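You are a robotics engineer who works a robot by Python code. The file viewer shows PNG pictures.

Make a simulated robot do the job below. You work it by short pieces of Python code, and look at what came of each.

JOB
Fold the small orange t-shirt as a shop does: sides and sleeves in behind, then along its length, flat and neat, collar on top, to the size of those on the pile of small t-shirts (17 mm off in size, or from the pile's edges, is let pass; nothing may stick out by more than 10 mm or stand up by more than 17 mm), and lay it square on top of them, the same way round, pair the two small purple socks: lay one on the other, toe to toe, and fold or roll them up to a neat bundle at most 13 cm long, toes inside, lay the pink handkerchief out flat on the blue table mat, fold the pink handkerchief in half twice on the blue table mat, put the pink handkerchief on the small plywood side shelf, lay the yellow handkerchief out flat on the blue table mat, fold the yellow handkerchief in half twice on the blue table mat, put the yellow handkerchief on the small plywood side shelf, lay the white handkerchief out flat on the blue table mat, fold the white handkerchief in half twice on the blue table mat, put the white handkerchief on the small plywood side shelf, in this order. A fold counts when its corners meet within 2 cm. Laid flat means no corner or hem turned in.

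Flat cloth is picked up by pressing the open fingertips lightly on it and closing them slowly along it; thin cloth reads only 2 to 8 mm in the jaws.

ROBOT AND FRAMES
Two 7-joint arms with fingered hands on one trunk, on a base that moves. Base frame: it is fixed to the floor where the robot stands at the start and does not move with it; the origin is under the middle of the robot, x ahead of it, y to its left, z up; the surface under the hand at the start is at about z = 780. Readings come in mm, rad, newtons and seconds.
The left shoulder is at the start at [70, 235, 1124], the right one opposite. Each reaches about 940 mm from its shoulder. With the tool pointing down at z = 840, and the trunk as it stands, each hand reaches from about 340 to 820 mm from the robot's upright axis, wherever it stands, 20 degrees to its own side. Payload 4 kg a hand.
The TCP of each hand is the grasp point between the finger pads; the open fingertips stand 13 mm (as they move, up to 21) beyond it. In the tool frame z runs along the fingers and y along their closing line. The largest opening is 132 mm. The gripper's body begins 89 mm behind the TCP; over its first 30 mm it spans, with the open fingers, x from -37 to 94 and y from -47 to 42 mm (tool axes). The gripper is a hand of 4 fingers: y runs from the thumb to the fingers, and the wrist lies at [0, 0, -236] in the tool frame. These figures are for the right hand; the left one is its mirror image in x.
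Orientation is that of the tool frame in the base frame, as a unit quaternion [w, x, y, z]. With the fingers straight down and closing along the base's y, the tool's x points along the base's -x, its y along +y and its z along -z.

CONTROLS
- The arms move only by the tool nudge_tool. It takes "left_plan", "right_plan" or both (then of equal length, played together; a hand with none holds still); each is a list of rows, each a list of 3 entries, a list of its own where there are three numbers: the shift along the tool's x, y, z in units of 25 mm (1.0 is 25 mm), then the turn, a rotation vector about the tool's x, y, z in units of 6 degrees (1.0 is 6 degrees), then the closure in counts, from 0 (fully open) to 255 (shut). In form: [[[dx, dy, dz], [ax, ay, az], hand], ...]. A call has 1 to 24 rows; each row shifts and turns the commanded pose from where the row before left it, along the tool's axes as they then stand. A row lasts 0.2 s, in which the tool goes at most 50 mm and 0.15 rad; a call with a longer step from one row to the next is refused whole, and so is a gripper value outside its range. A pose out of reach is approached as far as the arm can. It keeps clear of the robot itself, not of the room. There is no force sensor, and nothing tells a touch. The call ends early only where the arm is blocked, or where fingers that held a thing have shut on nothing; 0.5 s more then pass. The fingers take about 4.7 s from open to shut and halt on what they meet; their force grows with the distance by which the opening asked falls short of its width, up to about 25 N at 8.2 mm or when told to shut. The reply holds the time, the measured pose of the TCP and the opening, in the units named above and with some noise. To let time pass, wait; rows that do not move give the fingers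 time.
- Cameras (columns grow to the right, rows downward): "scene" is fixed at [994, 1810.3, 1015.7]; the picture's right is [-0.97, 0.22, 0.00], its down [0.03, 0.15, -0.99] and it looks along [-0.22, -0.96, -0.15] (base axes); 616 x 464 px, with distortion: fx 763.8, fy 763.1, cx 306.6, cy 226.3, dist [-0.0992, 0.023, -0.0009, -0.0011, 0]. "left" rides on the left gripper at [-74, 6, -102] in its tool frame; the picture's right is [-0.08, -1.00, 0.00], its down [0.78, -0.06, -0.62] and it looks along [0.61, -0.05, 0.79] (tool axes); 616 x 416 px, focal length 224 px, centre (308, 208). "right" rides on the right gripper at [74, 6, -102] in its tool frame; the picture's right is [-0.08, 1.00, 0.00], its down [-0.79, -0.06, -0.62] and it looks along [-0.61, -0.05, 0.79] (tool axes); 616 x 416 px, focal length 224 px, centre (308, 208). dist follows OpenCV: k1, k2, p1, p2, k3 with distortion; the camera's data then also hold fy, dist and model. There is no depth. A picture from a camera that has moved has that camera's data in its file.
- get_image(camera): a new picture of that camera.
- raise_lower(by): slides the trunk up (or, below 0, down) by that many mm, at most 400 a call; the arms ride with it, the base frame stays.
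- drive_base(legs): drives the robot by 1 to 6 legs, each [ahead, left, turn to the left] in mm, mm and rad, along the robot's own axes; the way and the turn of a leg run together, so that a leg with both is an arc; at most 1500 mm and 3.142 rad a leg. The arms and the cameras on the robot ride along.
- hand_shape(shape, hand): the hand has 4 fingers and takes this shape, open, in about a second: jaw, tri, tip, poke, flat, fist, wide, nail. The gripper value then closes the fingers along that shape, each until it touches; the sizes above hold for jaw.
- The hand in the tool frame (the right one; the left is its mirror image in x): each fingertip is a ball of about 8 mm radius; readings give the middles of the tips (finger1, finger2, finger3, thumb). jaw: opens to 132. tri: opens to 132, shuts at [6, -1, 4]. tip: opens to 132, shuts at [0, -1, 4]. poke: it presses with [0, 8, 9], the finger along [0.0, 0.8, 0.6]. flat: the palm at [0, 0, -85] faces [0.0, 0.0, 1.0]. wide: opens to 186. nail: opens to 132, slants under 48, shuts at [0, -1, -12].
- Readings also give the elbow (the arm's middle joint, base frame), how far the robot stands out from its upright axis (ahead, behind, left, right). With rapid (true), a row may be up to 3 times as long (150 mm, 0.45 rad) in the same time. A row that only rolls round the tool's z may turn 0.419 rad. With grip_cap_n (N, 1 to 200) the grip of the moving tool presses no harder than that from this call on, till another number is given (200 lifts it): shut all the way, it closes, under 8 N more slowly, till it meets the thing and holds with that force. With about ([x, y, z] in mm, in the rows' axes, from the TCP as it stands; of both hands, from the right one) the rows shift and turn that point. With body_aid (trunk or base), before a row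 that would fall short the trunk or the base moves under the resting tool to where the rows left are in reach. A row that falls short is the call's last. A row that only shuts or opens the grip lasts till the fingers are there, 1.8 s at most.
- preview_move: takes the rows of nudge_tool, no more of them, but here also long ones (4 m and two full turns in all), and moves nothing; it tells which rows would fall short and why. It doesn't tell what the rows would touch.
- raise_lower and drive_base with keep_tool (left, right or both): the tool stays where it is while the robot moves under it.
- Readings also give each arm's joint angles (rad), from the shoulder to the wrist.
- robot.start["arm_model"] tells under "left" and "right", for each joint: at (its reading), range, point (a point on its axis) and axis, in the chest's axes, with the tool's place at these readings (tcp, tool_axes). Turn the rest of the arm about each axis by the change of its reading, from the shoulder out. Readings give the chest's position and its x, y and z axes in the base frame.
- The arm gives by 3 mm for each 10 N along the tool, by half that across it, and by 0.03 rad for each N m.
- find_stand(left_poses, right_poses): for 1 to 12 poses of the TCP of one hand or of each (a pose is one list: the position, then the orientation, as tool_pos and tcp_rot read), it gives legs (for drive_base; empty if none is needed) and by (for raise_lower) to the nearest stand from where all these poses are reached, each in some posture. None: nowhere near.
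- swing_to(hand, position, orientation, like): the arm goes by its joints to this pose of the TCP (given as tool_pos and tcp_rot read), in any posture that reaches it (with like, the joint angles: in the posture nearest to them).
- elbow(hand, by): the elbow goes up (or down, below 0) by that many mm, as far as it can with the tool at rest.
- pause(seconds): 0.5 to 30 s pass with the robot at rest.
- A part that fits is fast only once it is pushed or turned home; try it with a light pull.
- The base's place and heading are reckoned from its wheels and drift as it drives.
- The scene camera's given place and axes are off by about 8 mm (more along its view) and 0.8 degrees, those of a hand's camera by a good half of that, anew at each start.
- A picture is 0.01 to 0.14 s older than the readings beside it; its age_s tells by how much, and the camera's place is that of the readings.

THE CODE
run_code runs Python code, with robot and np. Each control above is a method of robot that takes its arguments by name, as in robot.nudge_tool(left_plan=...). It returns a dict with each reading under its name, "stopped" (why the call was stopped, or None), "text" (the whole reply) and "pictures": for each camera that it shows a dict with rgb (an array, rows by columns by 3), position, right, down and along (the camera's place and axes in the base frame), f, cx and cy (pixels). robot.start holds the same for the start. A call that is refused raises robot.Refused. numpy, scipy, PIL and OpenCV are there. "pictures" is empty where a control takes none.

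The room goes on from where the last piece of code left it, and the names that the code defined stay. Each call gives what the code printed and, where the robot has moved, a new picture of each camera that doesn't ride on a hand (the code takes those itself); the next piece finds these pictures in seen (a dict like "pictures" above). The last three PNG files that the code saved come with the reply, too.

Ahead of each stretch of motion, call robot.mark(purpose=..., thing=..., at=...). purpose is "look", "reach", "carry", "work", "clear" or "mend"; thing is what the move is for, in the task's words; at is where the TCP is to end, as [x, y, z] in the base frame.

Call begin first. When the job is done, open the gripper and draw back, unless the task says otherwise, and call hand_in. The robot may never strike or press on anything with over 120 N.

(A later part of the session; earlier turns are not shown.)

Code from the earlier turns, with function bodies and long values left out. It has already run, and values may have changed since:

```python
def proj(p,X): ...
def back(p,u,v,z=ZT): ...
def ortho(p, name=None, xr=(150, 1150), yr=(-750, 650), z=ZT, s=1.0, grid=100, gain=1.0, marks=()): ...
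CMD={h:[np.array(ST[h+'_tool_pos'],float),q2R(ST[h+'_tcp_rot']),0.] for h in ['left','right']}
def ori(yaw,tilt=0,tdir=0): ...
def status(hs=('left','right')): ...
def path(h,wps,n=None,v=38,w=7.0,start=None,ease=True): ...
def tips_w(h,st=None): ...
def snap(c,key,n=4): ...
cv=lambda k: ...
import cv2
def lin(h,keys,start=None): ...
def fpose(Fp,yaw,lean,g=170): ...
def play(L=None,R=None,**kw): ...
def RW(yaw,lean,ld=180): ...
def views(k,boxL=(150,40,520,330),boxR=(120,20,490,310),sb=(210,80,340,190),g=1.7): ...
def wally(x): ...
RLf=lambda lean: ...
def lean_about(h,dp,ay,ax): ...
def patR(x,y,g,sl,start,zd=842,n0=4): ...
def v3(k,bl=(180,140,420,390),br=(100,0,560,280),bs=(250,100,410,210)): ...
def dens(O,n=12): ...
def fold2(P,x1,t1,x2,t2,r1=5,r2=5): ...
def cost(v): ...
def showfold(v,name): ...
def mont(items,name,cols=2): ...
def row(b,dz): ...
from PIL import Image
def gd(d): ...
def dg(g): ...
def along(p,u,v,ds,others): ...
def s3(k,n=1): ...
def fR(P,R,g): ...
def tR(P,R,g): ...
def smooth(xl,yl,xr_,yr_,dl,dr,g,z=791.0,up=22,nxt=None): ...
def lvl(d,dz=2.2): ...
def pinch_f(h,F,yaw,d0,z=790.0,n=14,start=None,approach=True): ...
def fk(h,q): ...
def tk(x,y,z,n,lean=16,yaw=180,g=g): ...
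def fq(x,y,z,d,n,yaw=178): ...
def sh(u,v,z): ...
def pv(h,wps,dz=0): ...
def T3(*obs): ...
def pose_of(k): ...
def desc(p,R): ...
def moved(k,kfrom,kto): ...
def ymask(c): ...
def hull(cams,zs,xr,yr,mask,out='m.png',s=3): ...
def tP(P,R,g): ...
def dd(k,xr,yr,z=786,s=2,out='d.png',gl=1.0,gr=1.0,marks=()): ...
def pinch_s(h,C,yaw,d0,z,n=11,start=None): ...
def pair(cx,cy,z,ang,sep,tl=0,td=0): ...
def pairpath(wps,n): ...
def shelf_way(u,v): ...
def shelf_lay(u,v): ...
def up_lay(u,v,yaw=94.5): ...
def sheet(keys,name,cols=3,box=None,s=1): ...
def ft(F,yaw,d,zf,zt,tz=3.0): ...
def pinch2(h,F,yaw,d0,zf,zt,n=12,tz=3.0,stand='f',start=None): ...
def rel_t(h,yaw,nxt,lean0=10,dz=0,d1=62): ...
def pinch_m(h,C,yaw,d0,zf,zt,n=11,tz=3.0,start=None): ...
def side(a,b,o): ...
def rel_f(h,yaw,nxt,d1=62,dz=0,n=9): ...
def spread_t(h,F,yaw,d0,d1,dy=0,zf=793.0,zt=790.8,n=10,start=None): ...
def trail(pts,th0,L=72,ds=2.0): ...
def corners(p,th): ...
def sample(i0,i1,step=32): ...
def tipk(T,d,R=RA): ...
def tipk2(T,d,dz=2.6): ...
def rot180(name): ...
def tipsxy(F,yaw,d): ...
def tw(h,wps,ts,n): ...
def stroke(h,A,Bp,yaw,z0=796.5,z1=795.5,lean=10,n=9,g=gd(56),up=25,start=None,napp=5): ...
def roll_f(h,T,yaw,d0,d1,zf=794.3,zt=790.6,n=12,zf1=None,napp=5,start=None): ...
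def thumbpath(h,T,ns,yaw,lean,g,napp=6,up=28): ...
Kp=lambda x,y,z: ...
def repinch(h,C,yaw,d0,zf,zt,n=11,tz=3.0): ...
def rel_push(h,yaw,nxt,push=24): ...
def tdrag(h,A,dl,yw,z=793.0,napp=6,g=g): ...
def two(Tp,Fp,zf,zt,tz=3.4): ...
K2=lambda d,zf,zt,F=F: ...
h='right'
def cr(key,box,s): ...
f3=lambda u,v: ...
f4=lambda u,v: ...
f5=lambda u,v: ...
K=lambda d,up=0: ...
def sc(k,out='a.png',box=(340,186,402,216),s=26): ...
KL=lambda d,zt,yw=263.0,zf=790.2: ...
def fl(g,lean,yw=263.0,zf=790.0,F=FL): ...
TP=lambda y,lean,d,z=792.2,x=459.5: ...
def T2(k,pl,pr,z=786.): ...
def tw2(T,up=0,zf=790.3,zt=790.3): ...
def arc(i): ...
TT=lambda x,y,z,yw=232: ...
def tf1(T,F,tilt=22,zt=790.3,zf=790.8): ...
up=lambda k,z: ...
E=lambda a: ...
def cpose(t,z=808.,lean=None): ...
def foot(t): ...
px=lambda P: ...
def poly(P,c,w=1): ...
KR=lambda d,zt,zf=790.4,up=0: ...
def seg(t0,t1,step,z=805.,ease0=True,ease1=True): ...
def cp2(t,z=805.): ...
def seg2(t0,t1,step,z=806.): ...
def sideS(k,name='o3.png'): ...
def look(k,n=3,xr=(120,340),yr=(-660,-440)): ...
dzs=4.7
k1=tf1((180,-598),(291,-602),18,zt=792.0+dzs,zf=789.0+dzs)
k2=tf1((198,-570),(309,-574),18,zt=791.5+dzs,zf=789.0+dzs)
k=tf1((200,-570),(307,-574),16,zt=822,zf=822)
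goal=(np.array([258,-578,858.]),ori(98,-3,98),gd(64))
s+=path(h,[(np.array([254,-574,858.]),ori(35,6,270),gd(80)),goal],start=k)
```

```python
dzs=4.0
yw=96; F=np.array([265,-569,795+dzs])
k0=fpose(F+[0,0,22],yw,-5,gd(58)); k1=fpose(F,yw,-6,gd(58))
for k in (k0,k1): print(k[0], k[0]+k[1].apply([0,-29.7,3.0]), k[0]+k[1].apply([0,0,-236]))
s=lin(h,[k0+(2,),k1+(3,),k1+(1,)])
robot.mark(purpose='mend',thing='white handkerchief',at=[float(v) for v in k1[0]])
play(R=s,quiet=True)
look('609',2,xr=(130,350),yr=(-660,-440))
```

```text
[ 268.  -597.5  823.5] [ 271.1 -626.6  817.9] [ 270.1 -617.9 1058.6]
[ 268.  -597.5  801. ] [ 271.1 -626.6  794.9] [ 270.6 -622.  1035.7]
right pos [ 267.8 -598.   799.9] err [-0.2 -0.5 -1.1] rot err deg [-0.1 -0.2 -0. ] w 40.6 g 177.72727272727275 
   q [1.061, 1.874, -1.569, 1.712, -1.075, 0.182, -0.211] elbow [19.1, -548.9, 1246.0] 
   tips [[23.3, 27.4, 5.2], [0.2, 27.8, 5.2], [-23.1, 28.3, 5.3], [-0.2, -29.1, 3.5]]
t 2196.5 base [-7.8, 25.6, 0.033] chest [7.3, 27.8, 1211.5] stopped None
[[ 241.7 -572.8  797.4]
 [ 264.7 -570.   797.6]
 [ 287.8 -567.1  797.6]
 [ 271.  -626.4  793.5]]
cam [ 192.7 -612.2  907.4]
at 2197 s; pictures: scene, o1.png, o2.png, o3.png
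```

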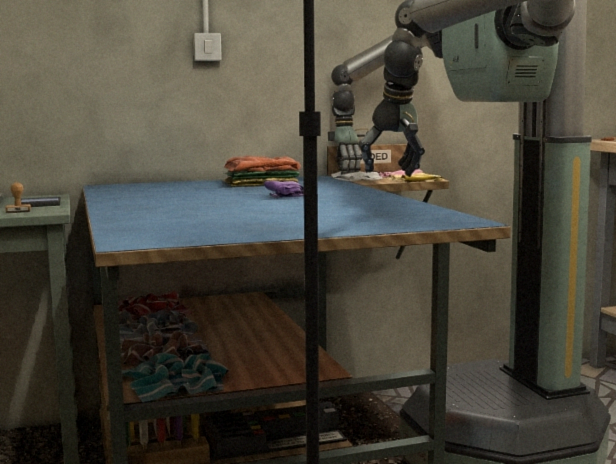

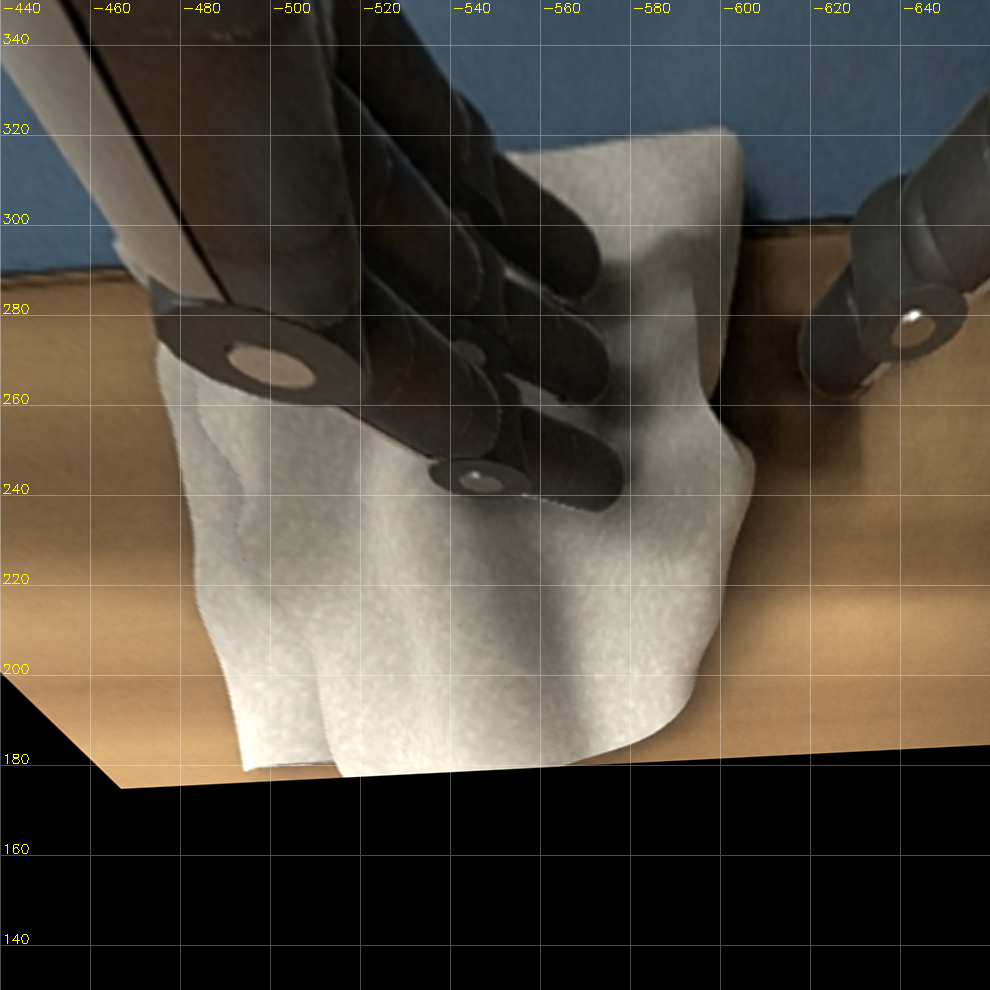

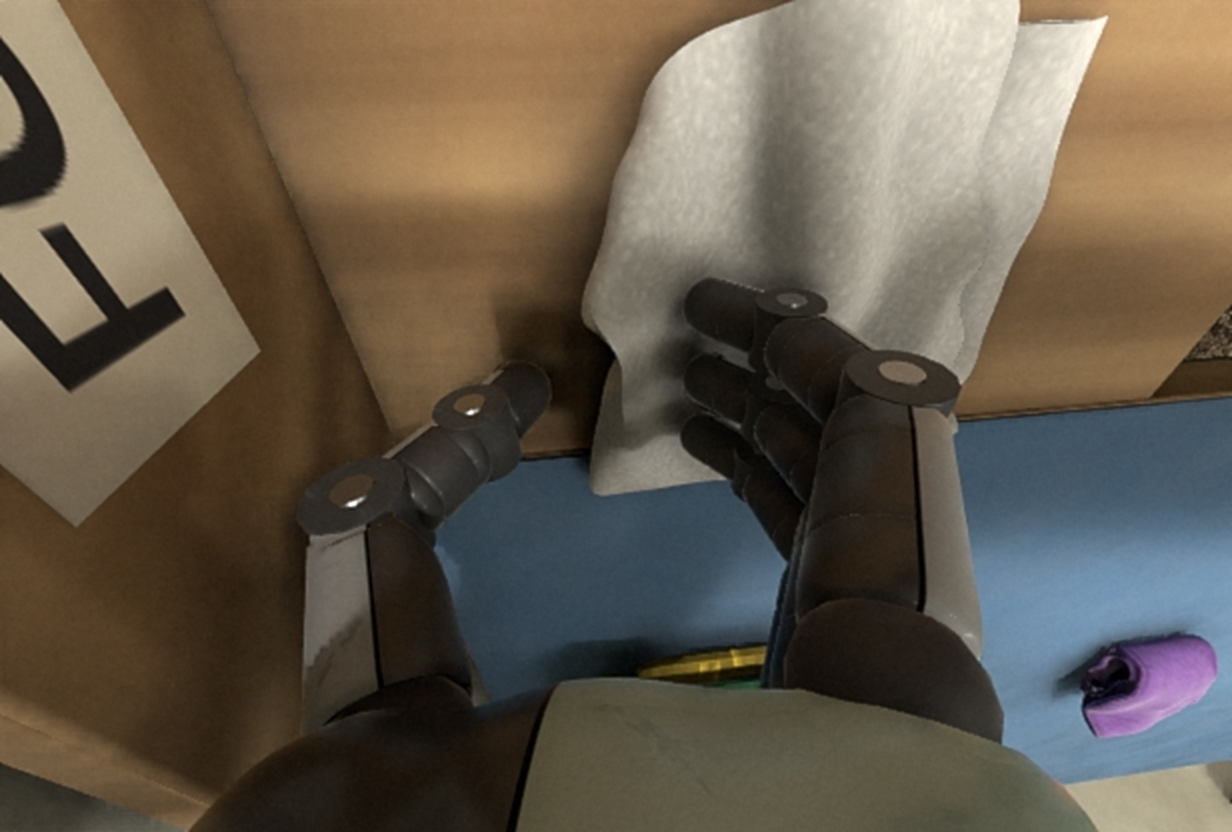

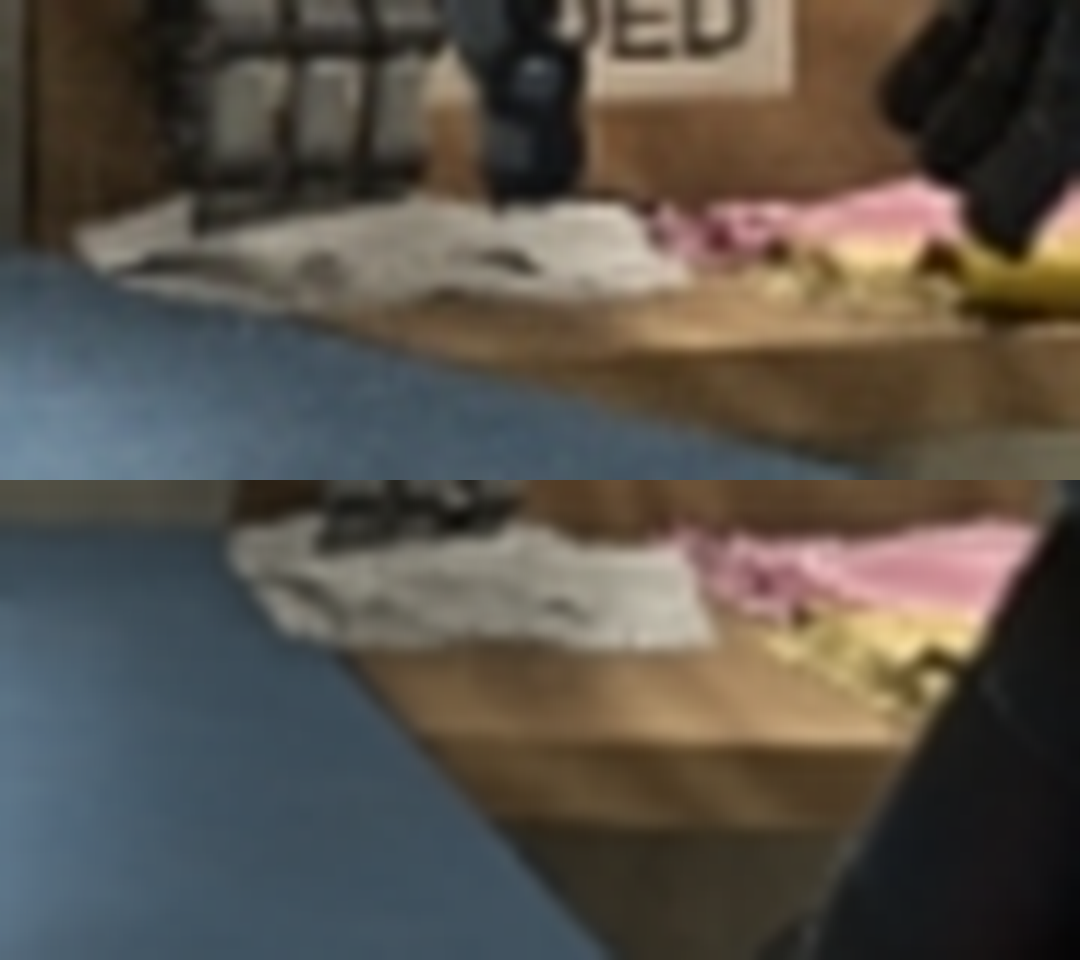

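```python
F=np.array([265,-569,796.0])
ks=[fpose(F,yw,-6.5,gd(56))+(2,),fpose(F,yw,-8,gd(38))+(5,),fpose(F+[0,0,1],yw,-6,gd(24))+(4,),fpose(F+[0,0,2],yw,-4,255)+(3,)]
s=lin(h,ks); s+=[s[-1]]*3
robot.mark(purpose='mend',thing='white handkerchief',at=[float(v) for v in s[-1][0]])
play(R=s,quiet=True)
look('610',2,xr=(130,350),yr=(-660,-440))
```

```text
right pos [ 265.1 -576.9  798.6] err [-0.8  0.7 -3.8] rot err deg [ 0.2  0.  -0.1] w 7.3 g 255.0 
   q [1.058, 1.899, -1.569, 1.822, -1.058, 0.113, -0.134] elbow [11.0, -547.2, 1251.0] 
   tips [[22.5, 7.0, 3.5], [0.4, 12.9, 4.5], [-23.6, 6.3, 3.3], [-0.3, -6.2, -0.4]]
t 2200.0 base [-7.8, 25.6, 0.033] chest [7.7, 26.8, 1211.2] stopped None
[[ 242.  -572.   795.6]
 [ 263.4 -563.8  795.1]
 [ 287.9 -568.   795.8]
 [ 266.  -583.   798.5]]
cam [ 190.1 -588.2  906.7]
at 2200 s; pictures: scene, o1.png, o2.png, o3.png
```

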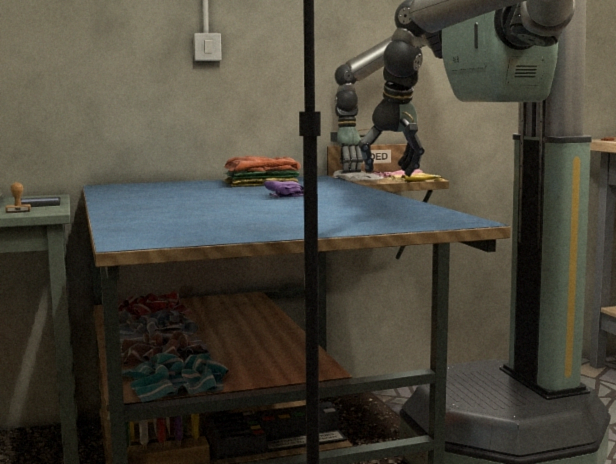

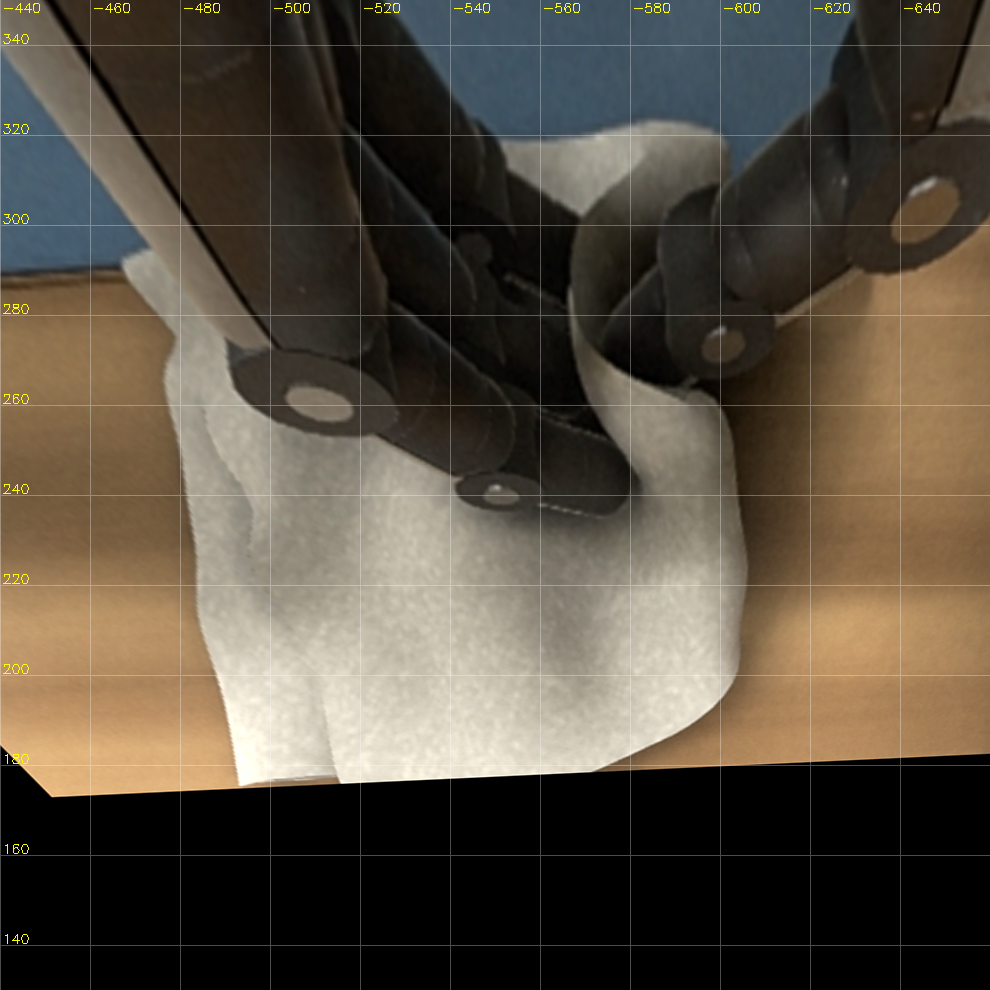

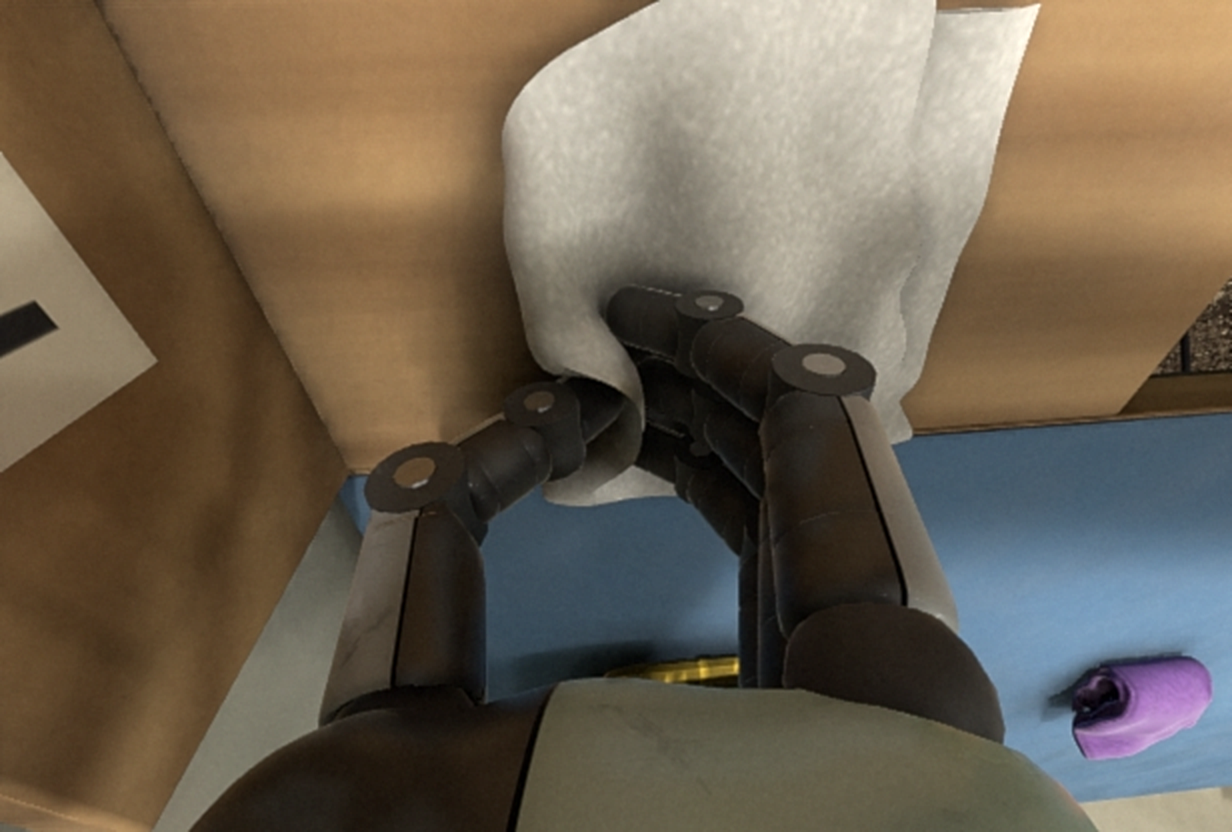

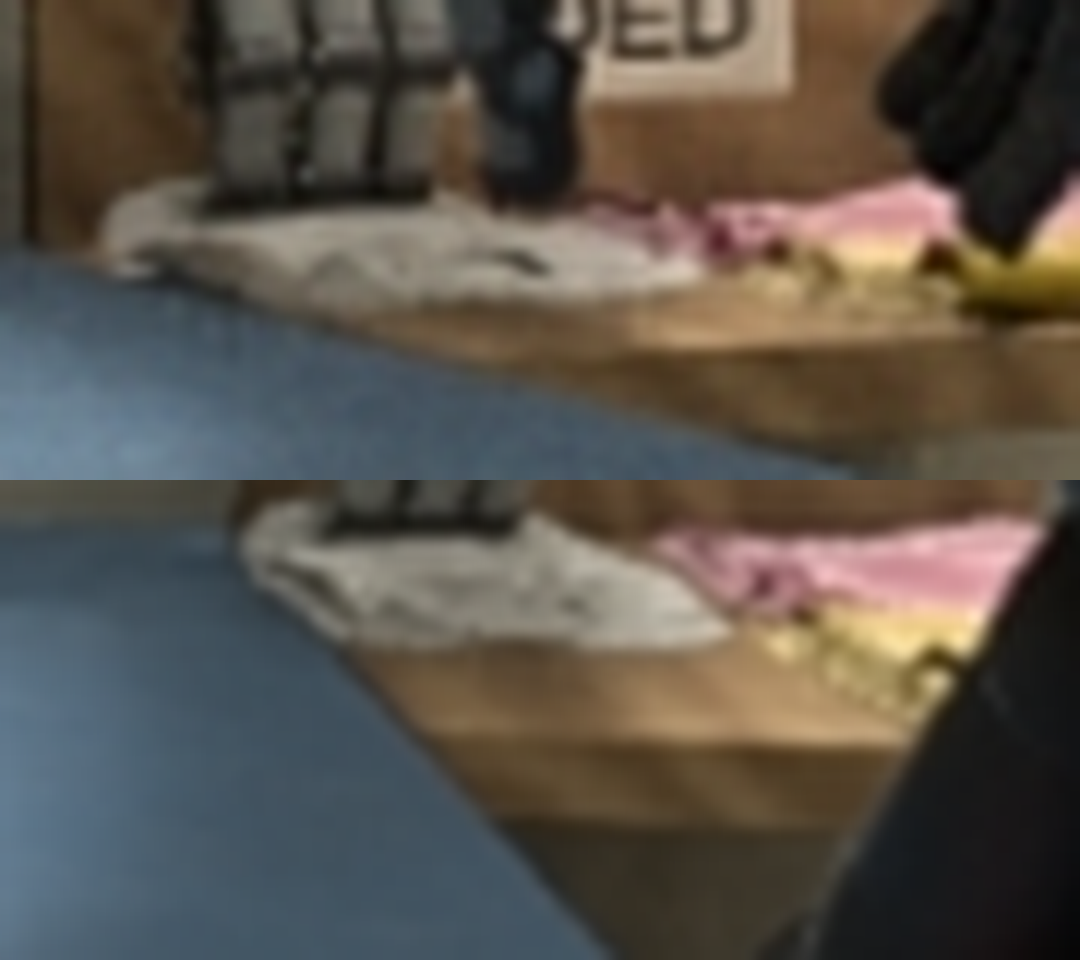

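```python
P=CMD[h][0].copy()
g1=(P+[0,12,50],ori(96,10,186),255)
s=path(h,[g1],n=9)
robot.mark(purpose='mend',thing='white handkerchief',at=[float(v) for v in g1[0]])
play(R=s+[s[-1]]*2,quiet=True)
look('611',2,xr=(130,350),yr=(-660,-440))
```

```text
right pos [ 265.3 -565.7  848.7] err [-0.6 -0.1 -3.7] rot err deg [ 0.4  0.  -0.1] w 7.3 g 255 
   q [0.951, 1.834, -1.276, 1.878, -1.395, 0.059, -0.003] elbow [39.1, -551.0, 1252.0] 
   tips [[23.0, 5.5, 3.8], [0.4, 12.9, 4.5], [-23.6, 6.3, 3.3], [-0.3, -6.2, -0.4]]
t 2202.5 base [-7.8, 25.6, 0.033] chest [8.2, 26.6, 1210.5] stopped None
[[ 241.5 -562.6  849. ]
 [ 262.8 -553.   844.4]
 [ 287.2 -557.   841.4]
 [ 266.3 -571.8  849. ]]
cam [ 209.2 -567.8  967.8]
at 2203 s; pictures: scene, o1.png, o2.png, o3.png
```

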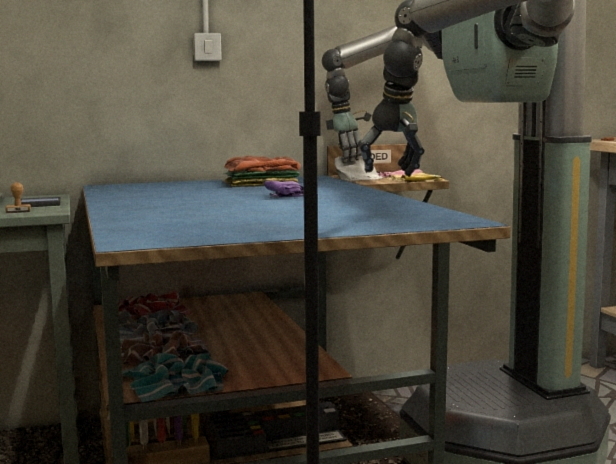

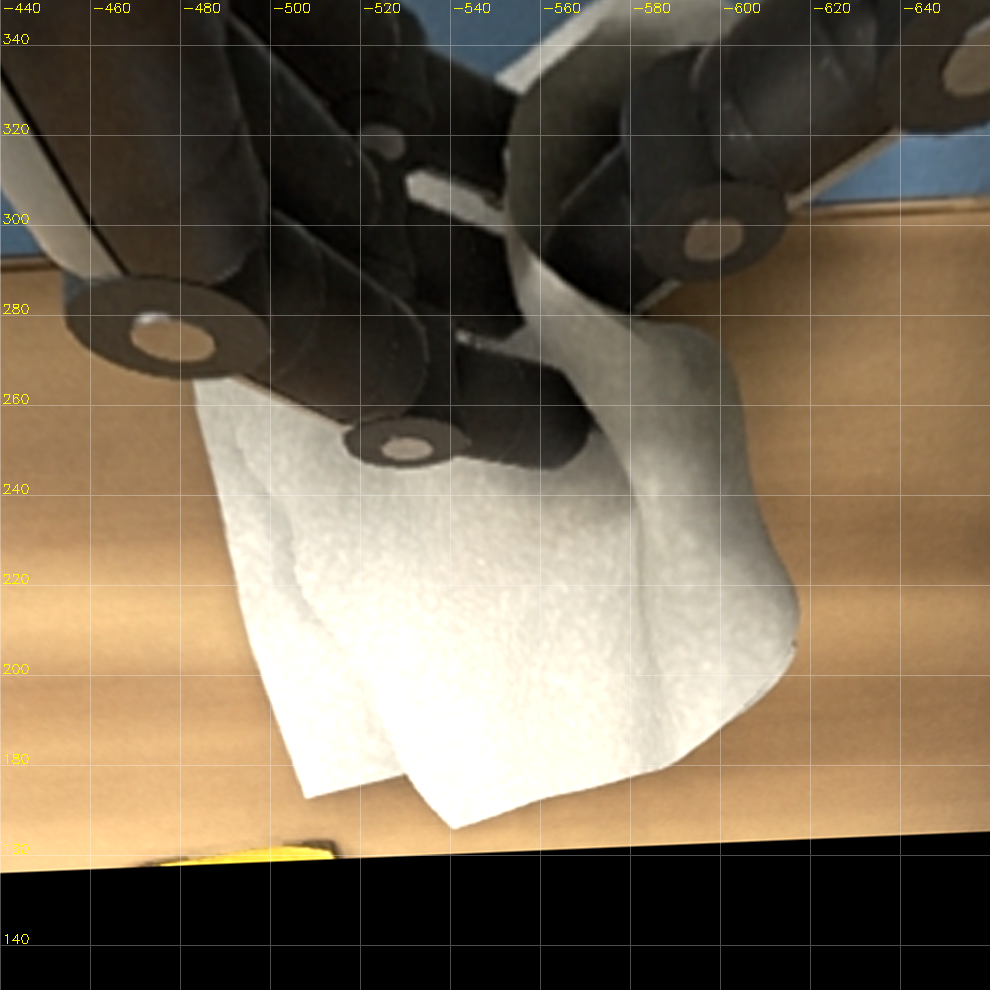

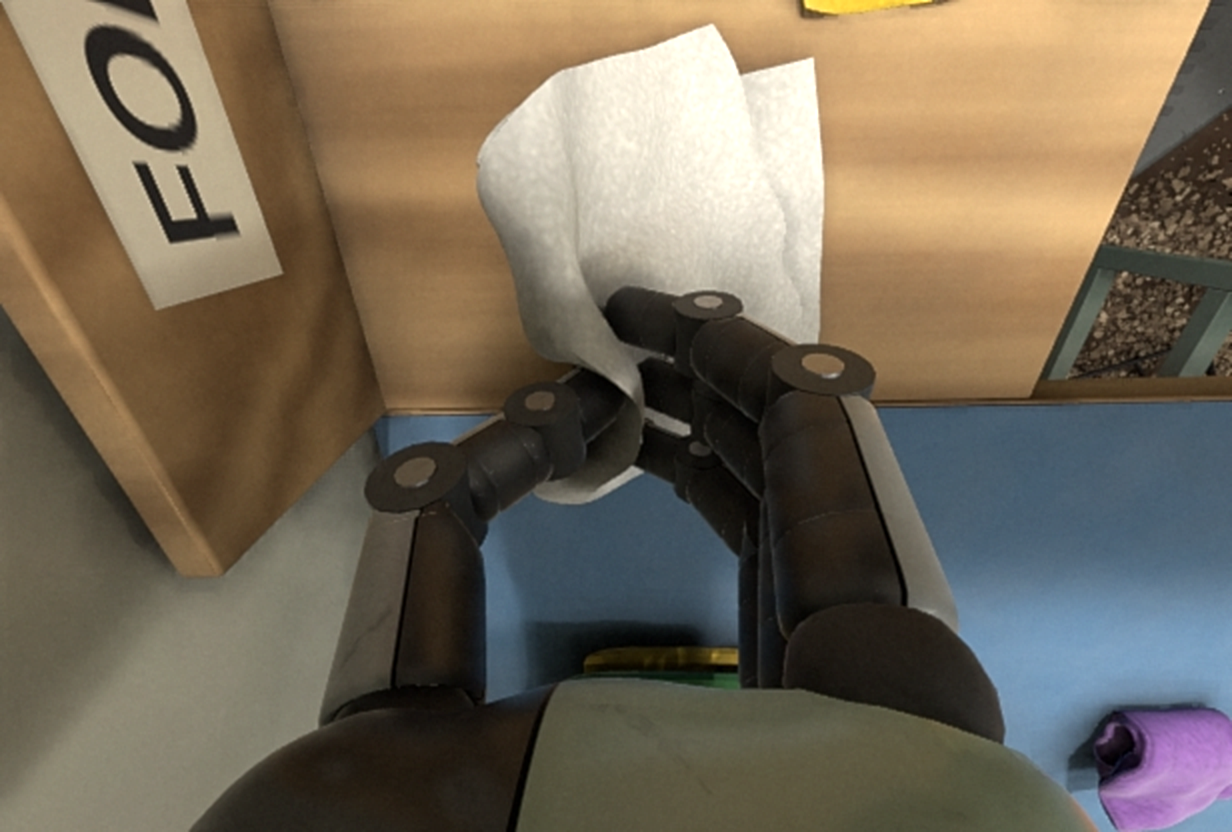

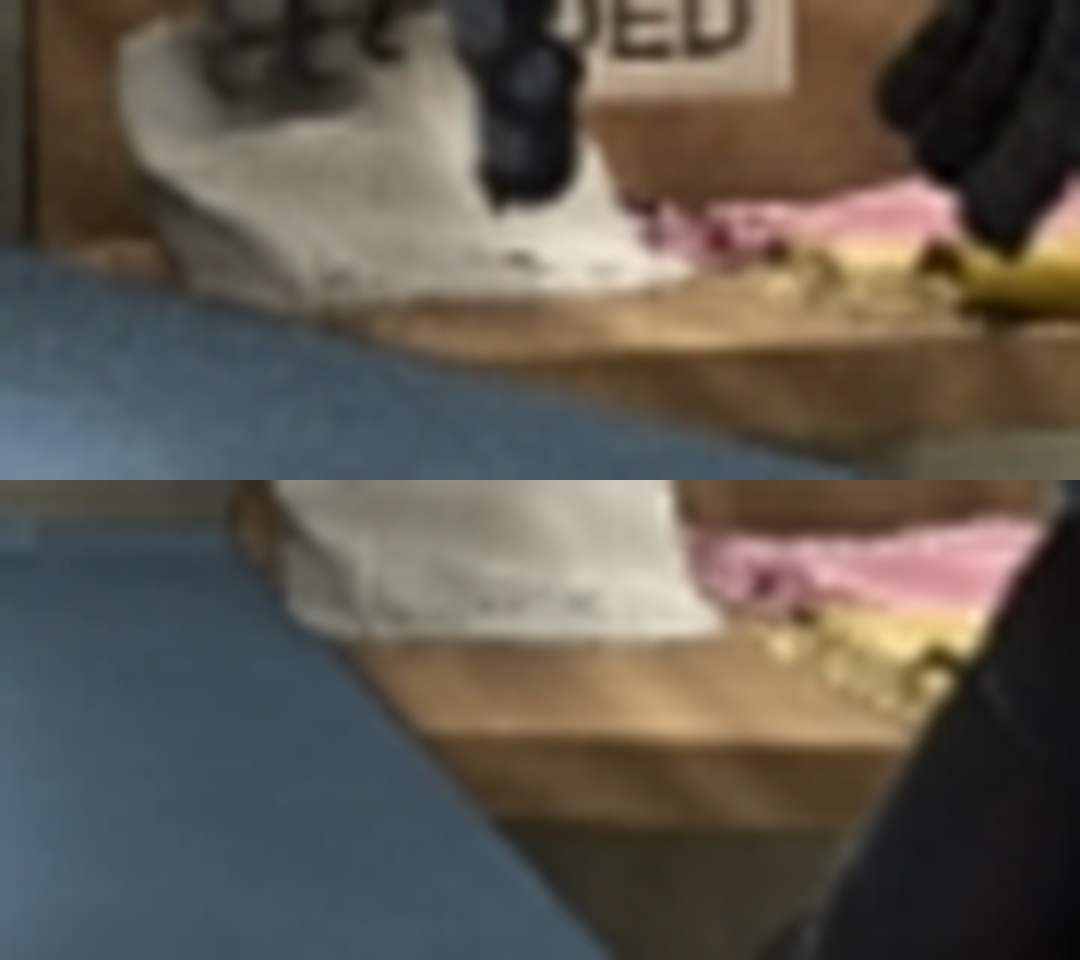

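```python
P=CMD[h][0].copy()
g1=(P+[3,12,26],ori(96,10,186),255)
s=path(h,[g1],n=5)
robot.mark(purpose='mend',thing='white handkerchief',at=[float(v) for v in g1[0]])
play(R=s+[s[-1]]*2,quiet=True)
status(('right',)); s3('612',4)
cr('R612',(200,0,480,270),4).save('o1.png')
cr('R611',(200,0,480,270),4).save('o2.png')
a=cr('S612',(325,140,415,190),11); b=cr('L612',(195,262,285,312),11).rotate(180)
o=Image.new('RGB',(990,1100)); o.paste(a,(0,0)); o.paste(b,(0,550)); o.save('o3.png')
```

```text
right pos [ 268.6 -554.6  875. ] err [-0.3 -1.  -3.4] rot err deg [ 0.4  0.  -0.1] w 7.3 g 255 
   q [0.763, 1.876, -1.07, 1.939, -1.391, 0.12, 0.052] elbow [40.1, -547.2, 1278.1] 
   tips [[23.0, 5.5, 3.8], [0.4, 12.9, 4.5], [-23.6, 6.3, 3.3], [-0.3, -6.2, -0.4]]
t 2204.1 base [-7.8, 25.6, 0.033] chest [8.2, 26.8, 1211.6] stopped None
at 2204 s; pictures: scene, o1.png, o2.png, o3.png
```

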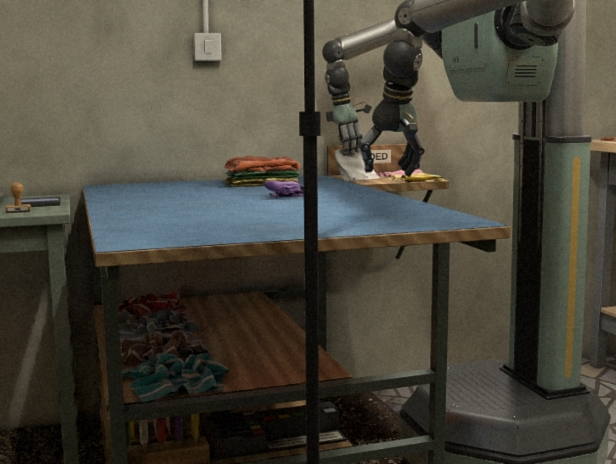

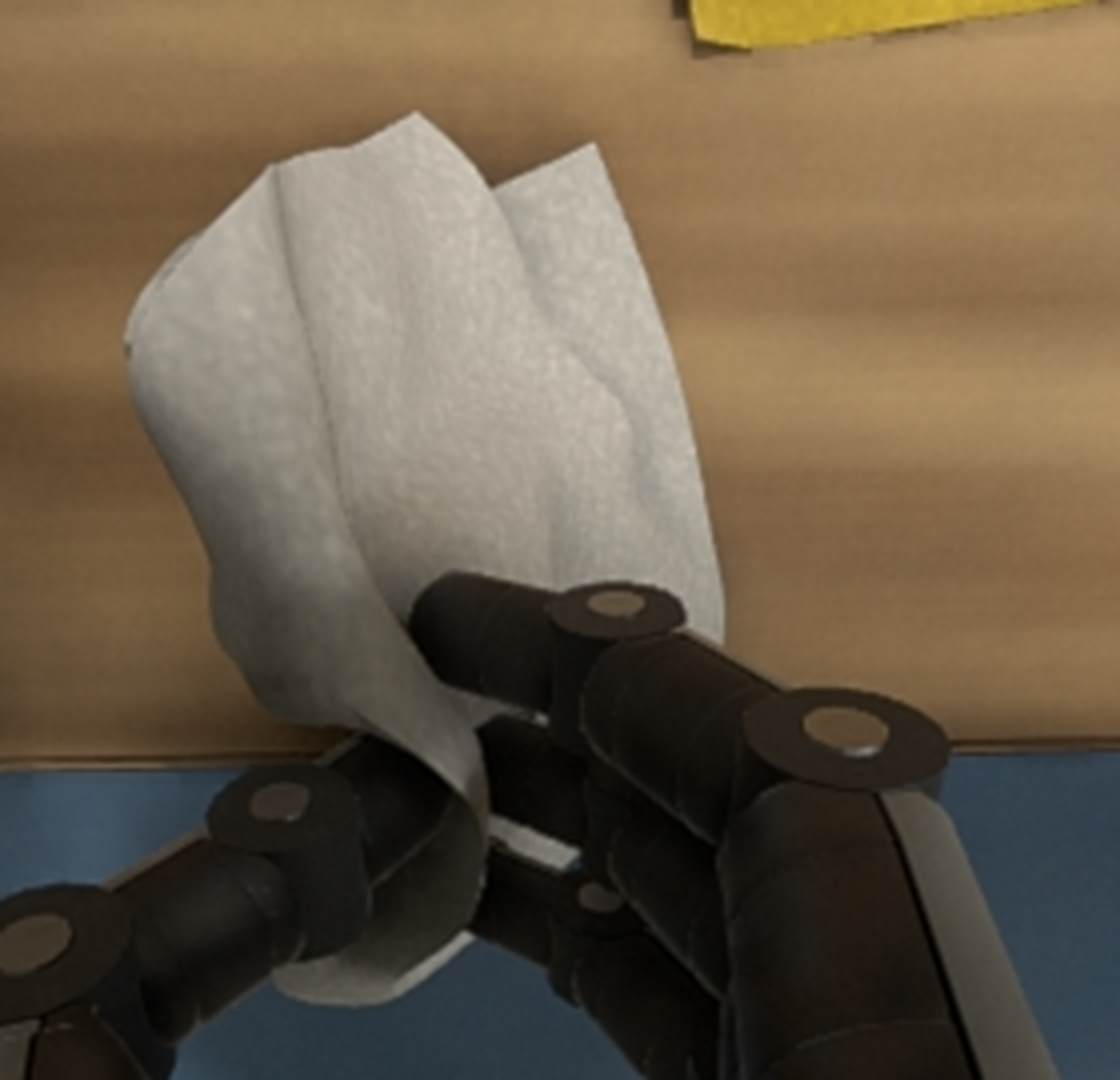

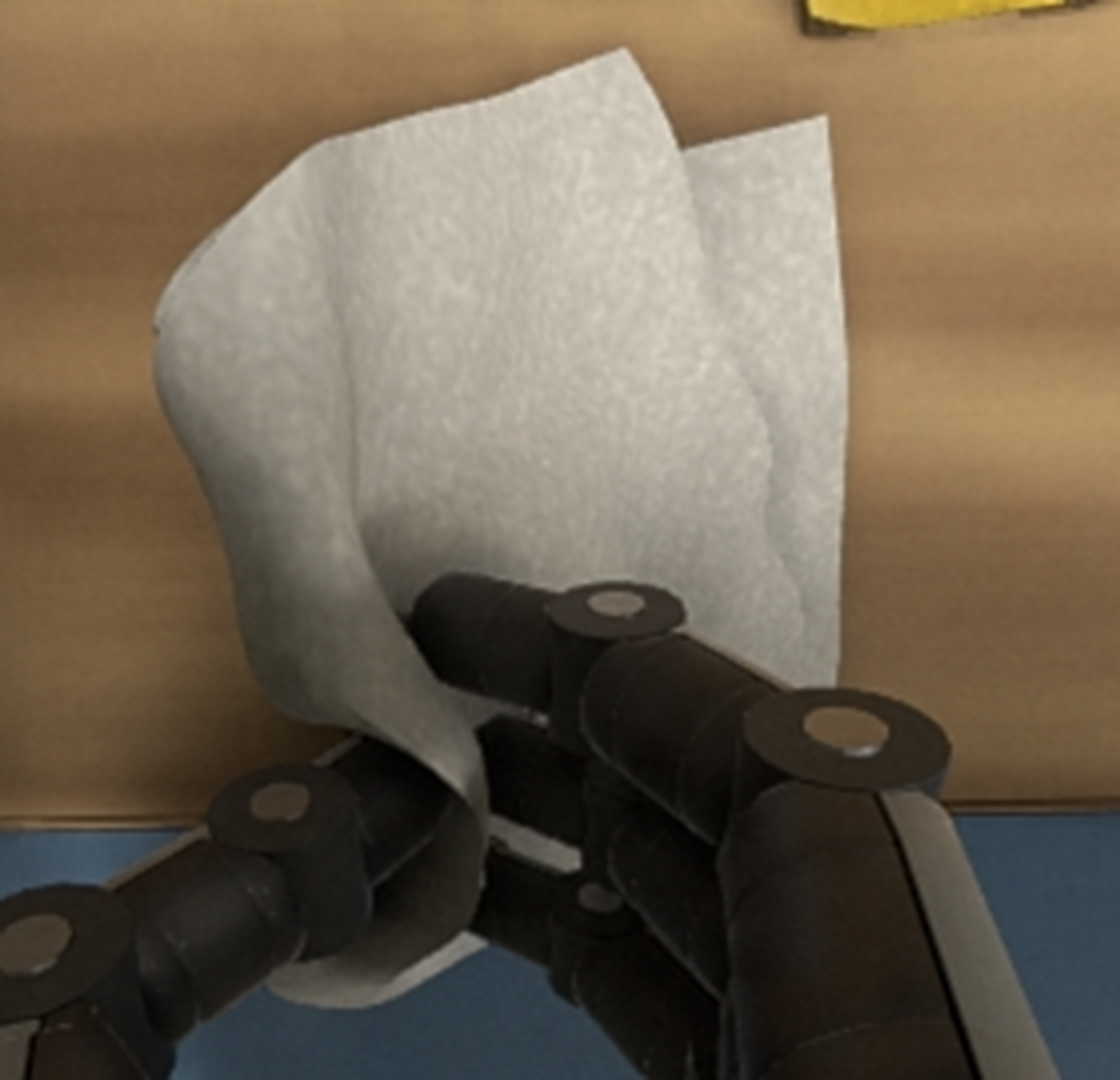

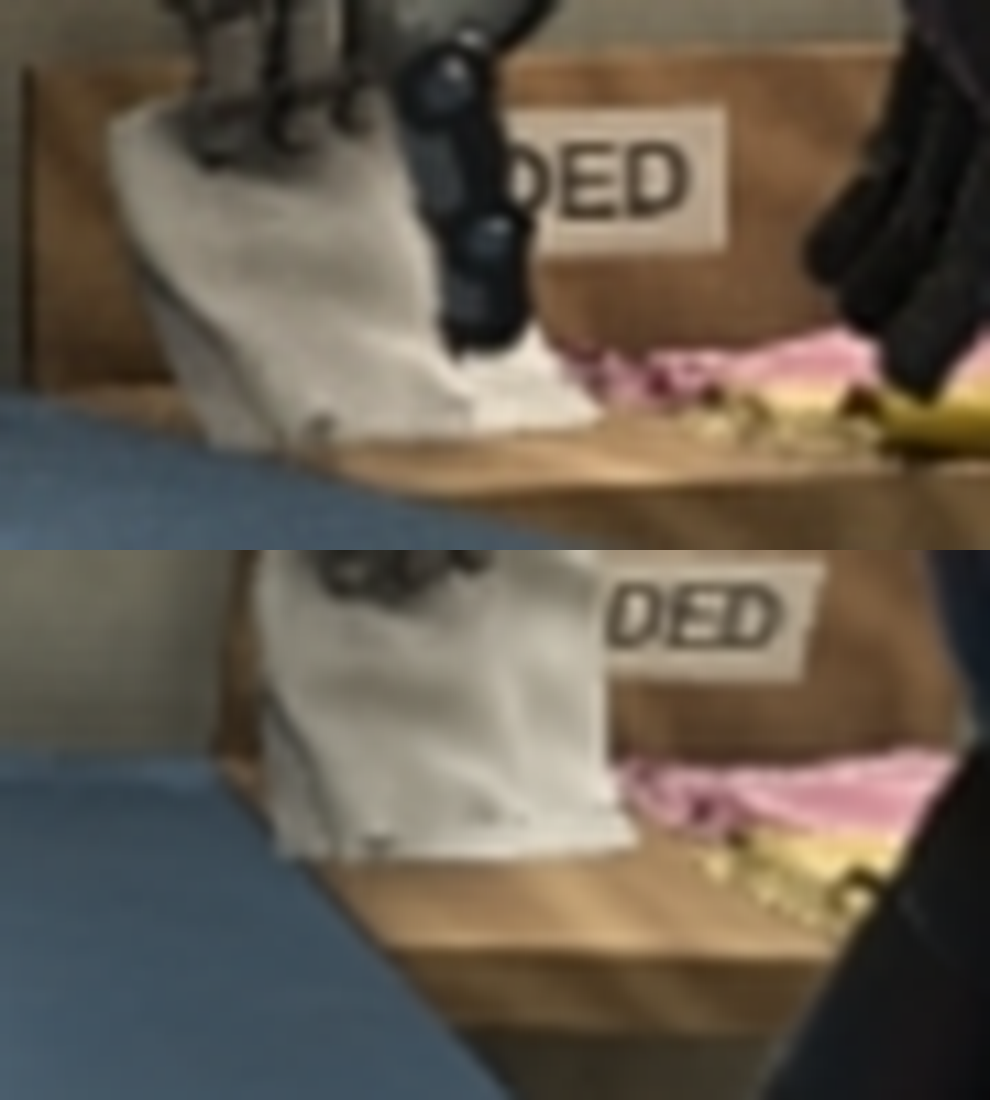

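```python
snap('left','L613',12); snap('scene','S613',12)
L_=cv('L613'); c=cv('R612'); print(L_['position'],c['position'])
im=np.array(cr('L613',(205,272,275,332),15)).copy(); im2=np.array(cr('S613',(325,140,395,190),15)).copy(); S_=cv('S613')
for nm,uv,col in (('B',(304.3,28),(255,0,0)),('kink',(268,41),(0,255,0)),('end',(232,87),(0,0,255)),('sh',(254,160),(255,0,255)),('+x',(272,246),(0,255,255)),('C',(349,36),(255,255,0))):
    for z in range(780,891,10):
        P=back(c,*uv,z); u=(proj(L_,P)+0.5-[205,272])*15; v=(proj(S_,P)+0.5-[325,140])*15
        cv2.circle(im,tuple(int(t) for t in u),3 if z%50 else 6,col,-1); cv2.circle(im2,tuple(int(t) for t in v),3 if z%50 else 6,col,-1)
    print(nm,[np.round(back(c,*uv,z)) for z in (783,810,840,870)])
Image.fromarray(im).rotate(180).save('o1.png'); Image.fromarray(im2).save('o2.png')
```

```text
[438.6 402.2 959.8] [ 212.6 -556.2  994.3]
B [array([ 172., -561.,  783.]), array([ 177., -560.,  810.]), array([ 183., -560.,  840.]), array([ 189., -559.,  870.])]
kink [array([ 181., -589.,  783.]), array([ 185., -584.,  810.]), array([ 190., -580.,  840.]), array([ 194., -575.,  870.])]
end [array([ 214., -620.,  783.]), array([ 214., -612.,  810.]), array([ 213., -603.,  840.]), array([ 213., -594.,  870.])]
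sh [array([ 275., -606.,  783.]), array([ 267., -600.,  810.]), array([ 258., -592.,  840.]), array([ 249., -585.,  870.])]
+x [array([ 377., -592.,  783.]), array([ 356., -587.,  810.]), array([ 333., -582.,  840.]), array([ 309., -577.,  870.])]
C [array([ 176., -527.,  783.]), array([ 180., -531.,  810.]), array([ 186., -535.,  840.]), array([ 191., -539.,  870.])]
at 2204 s; pictures: o1.png, o2.png
```

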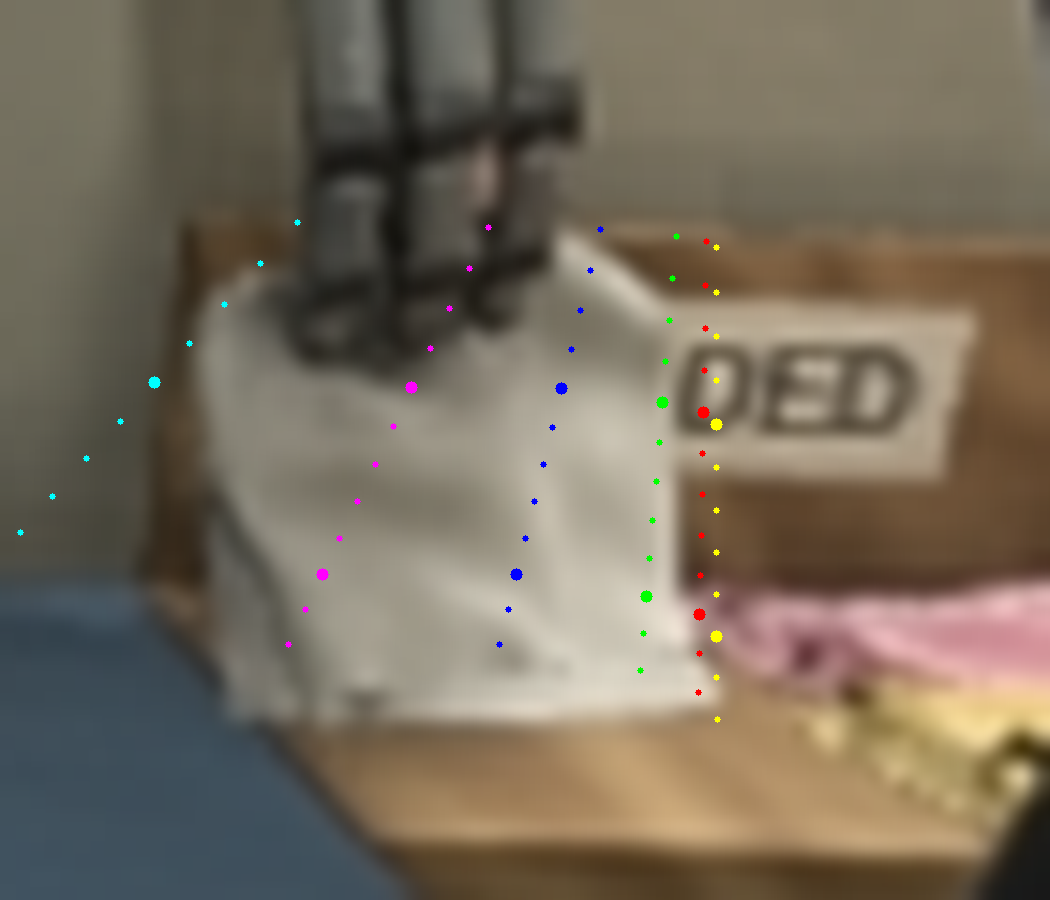

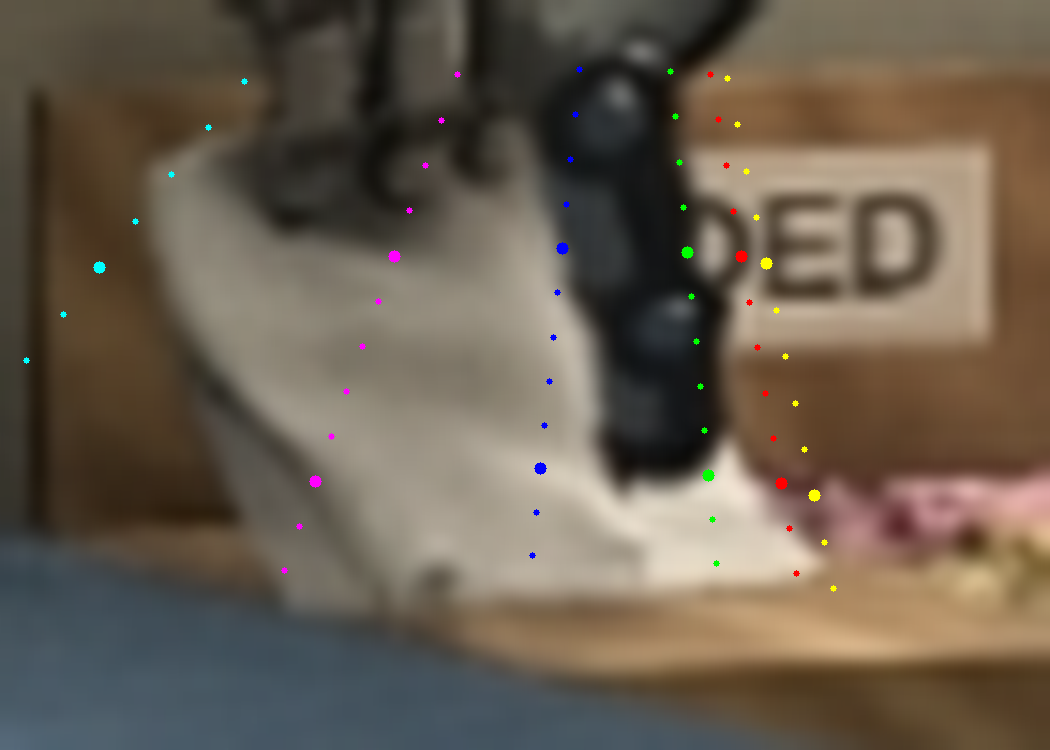

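```python
g1=(np.array([257,-580,858.]),ori(98,10,186),255); g2=(np.array([252,-594,835.]),ori(98,10,186),255)
s=path(h,[g1,g2],n=10)
robot.mark(purpose='mend',thing='white handkerchief',at=[float(v) for v in g2[0]])
play(R=s+[s[-1]],quiet=True)
def look2(k,n=3,lb=(205,268,285,318)):
    status(('right',)); s3(k,n)
    ortho(cv('R'+k),'o1.png',z=785,xr=(130,350),yr=(-680,-440),s=4,grid=20,gain=1.2)
    cr('R'+k,(180,0,500,270),3).save('o2.png')
    a=cr('S'+k,(325,145,405,195),11); b=cr('L'+k,(lb[0],lb[1]-12,lb[2],lb[3]-12),11).rotate(180)
    o=Image.new('RGB',(880,1100)); o.paste(a,(0,0)); o.paste(b,(0,550)); o.save('o3.png'); print(cv('R'+k)['position'])
look2('614')
```

```text
right pos [ 252.2 -594.3  830.7] err [ 0.2 -0.3 -4.3] rot err deg [ 0.5  0.  -0.1] w 7.3 g 255 
   q [0.482, 1.899, -1.058, 1.819, -1.138, 0.157, -0.073] elbow [57.0, -543.9, 1293.9] 
   tips [[23.0, 5.5, 3.8], [0.4, 12.9, 4.5], [-23.6, 6.3, 3.3], [-0.3, -6.2, -0.4]]
t 2206.7 base [-7.8, 25.6, 0.033] chest [8.2, 26.8, 1211.3] stopped None
[ 196.5 -598.8  950.1]
at 2207 s; pictures: scene, o1.png, o2.png, o3.png
```

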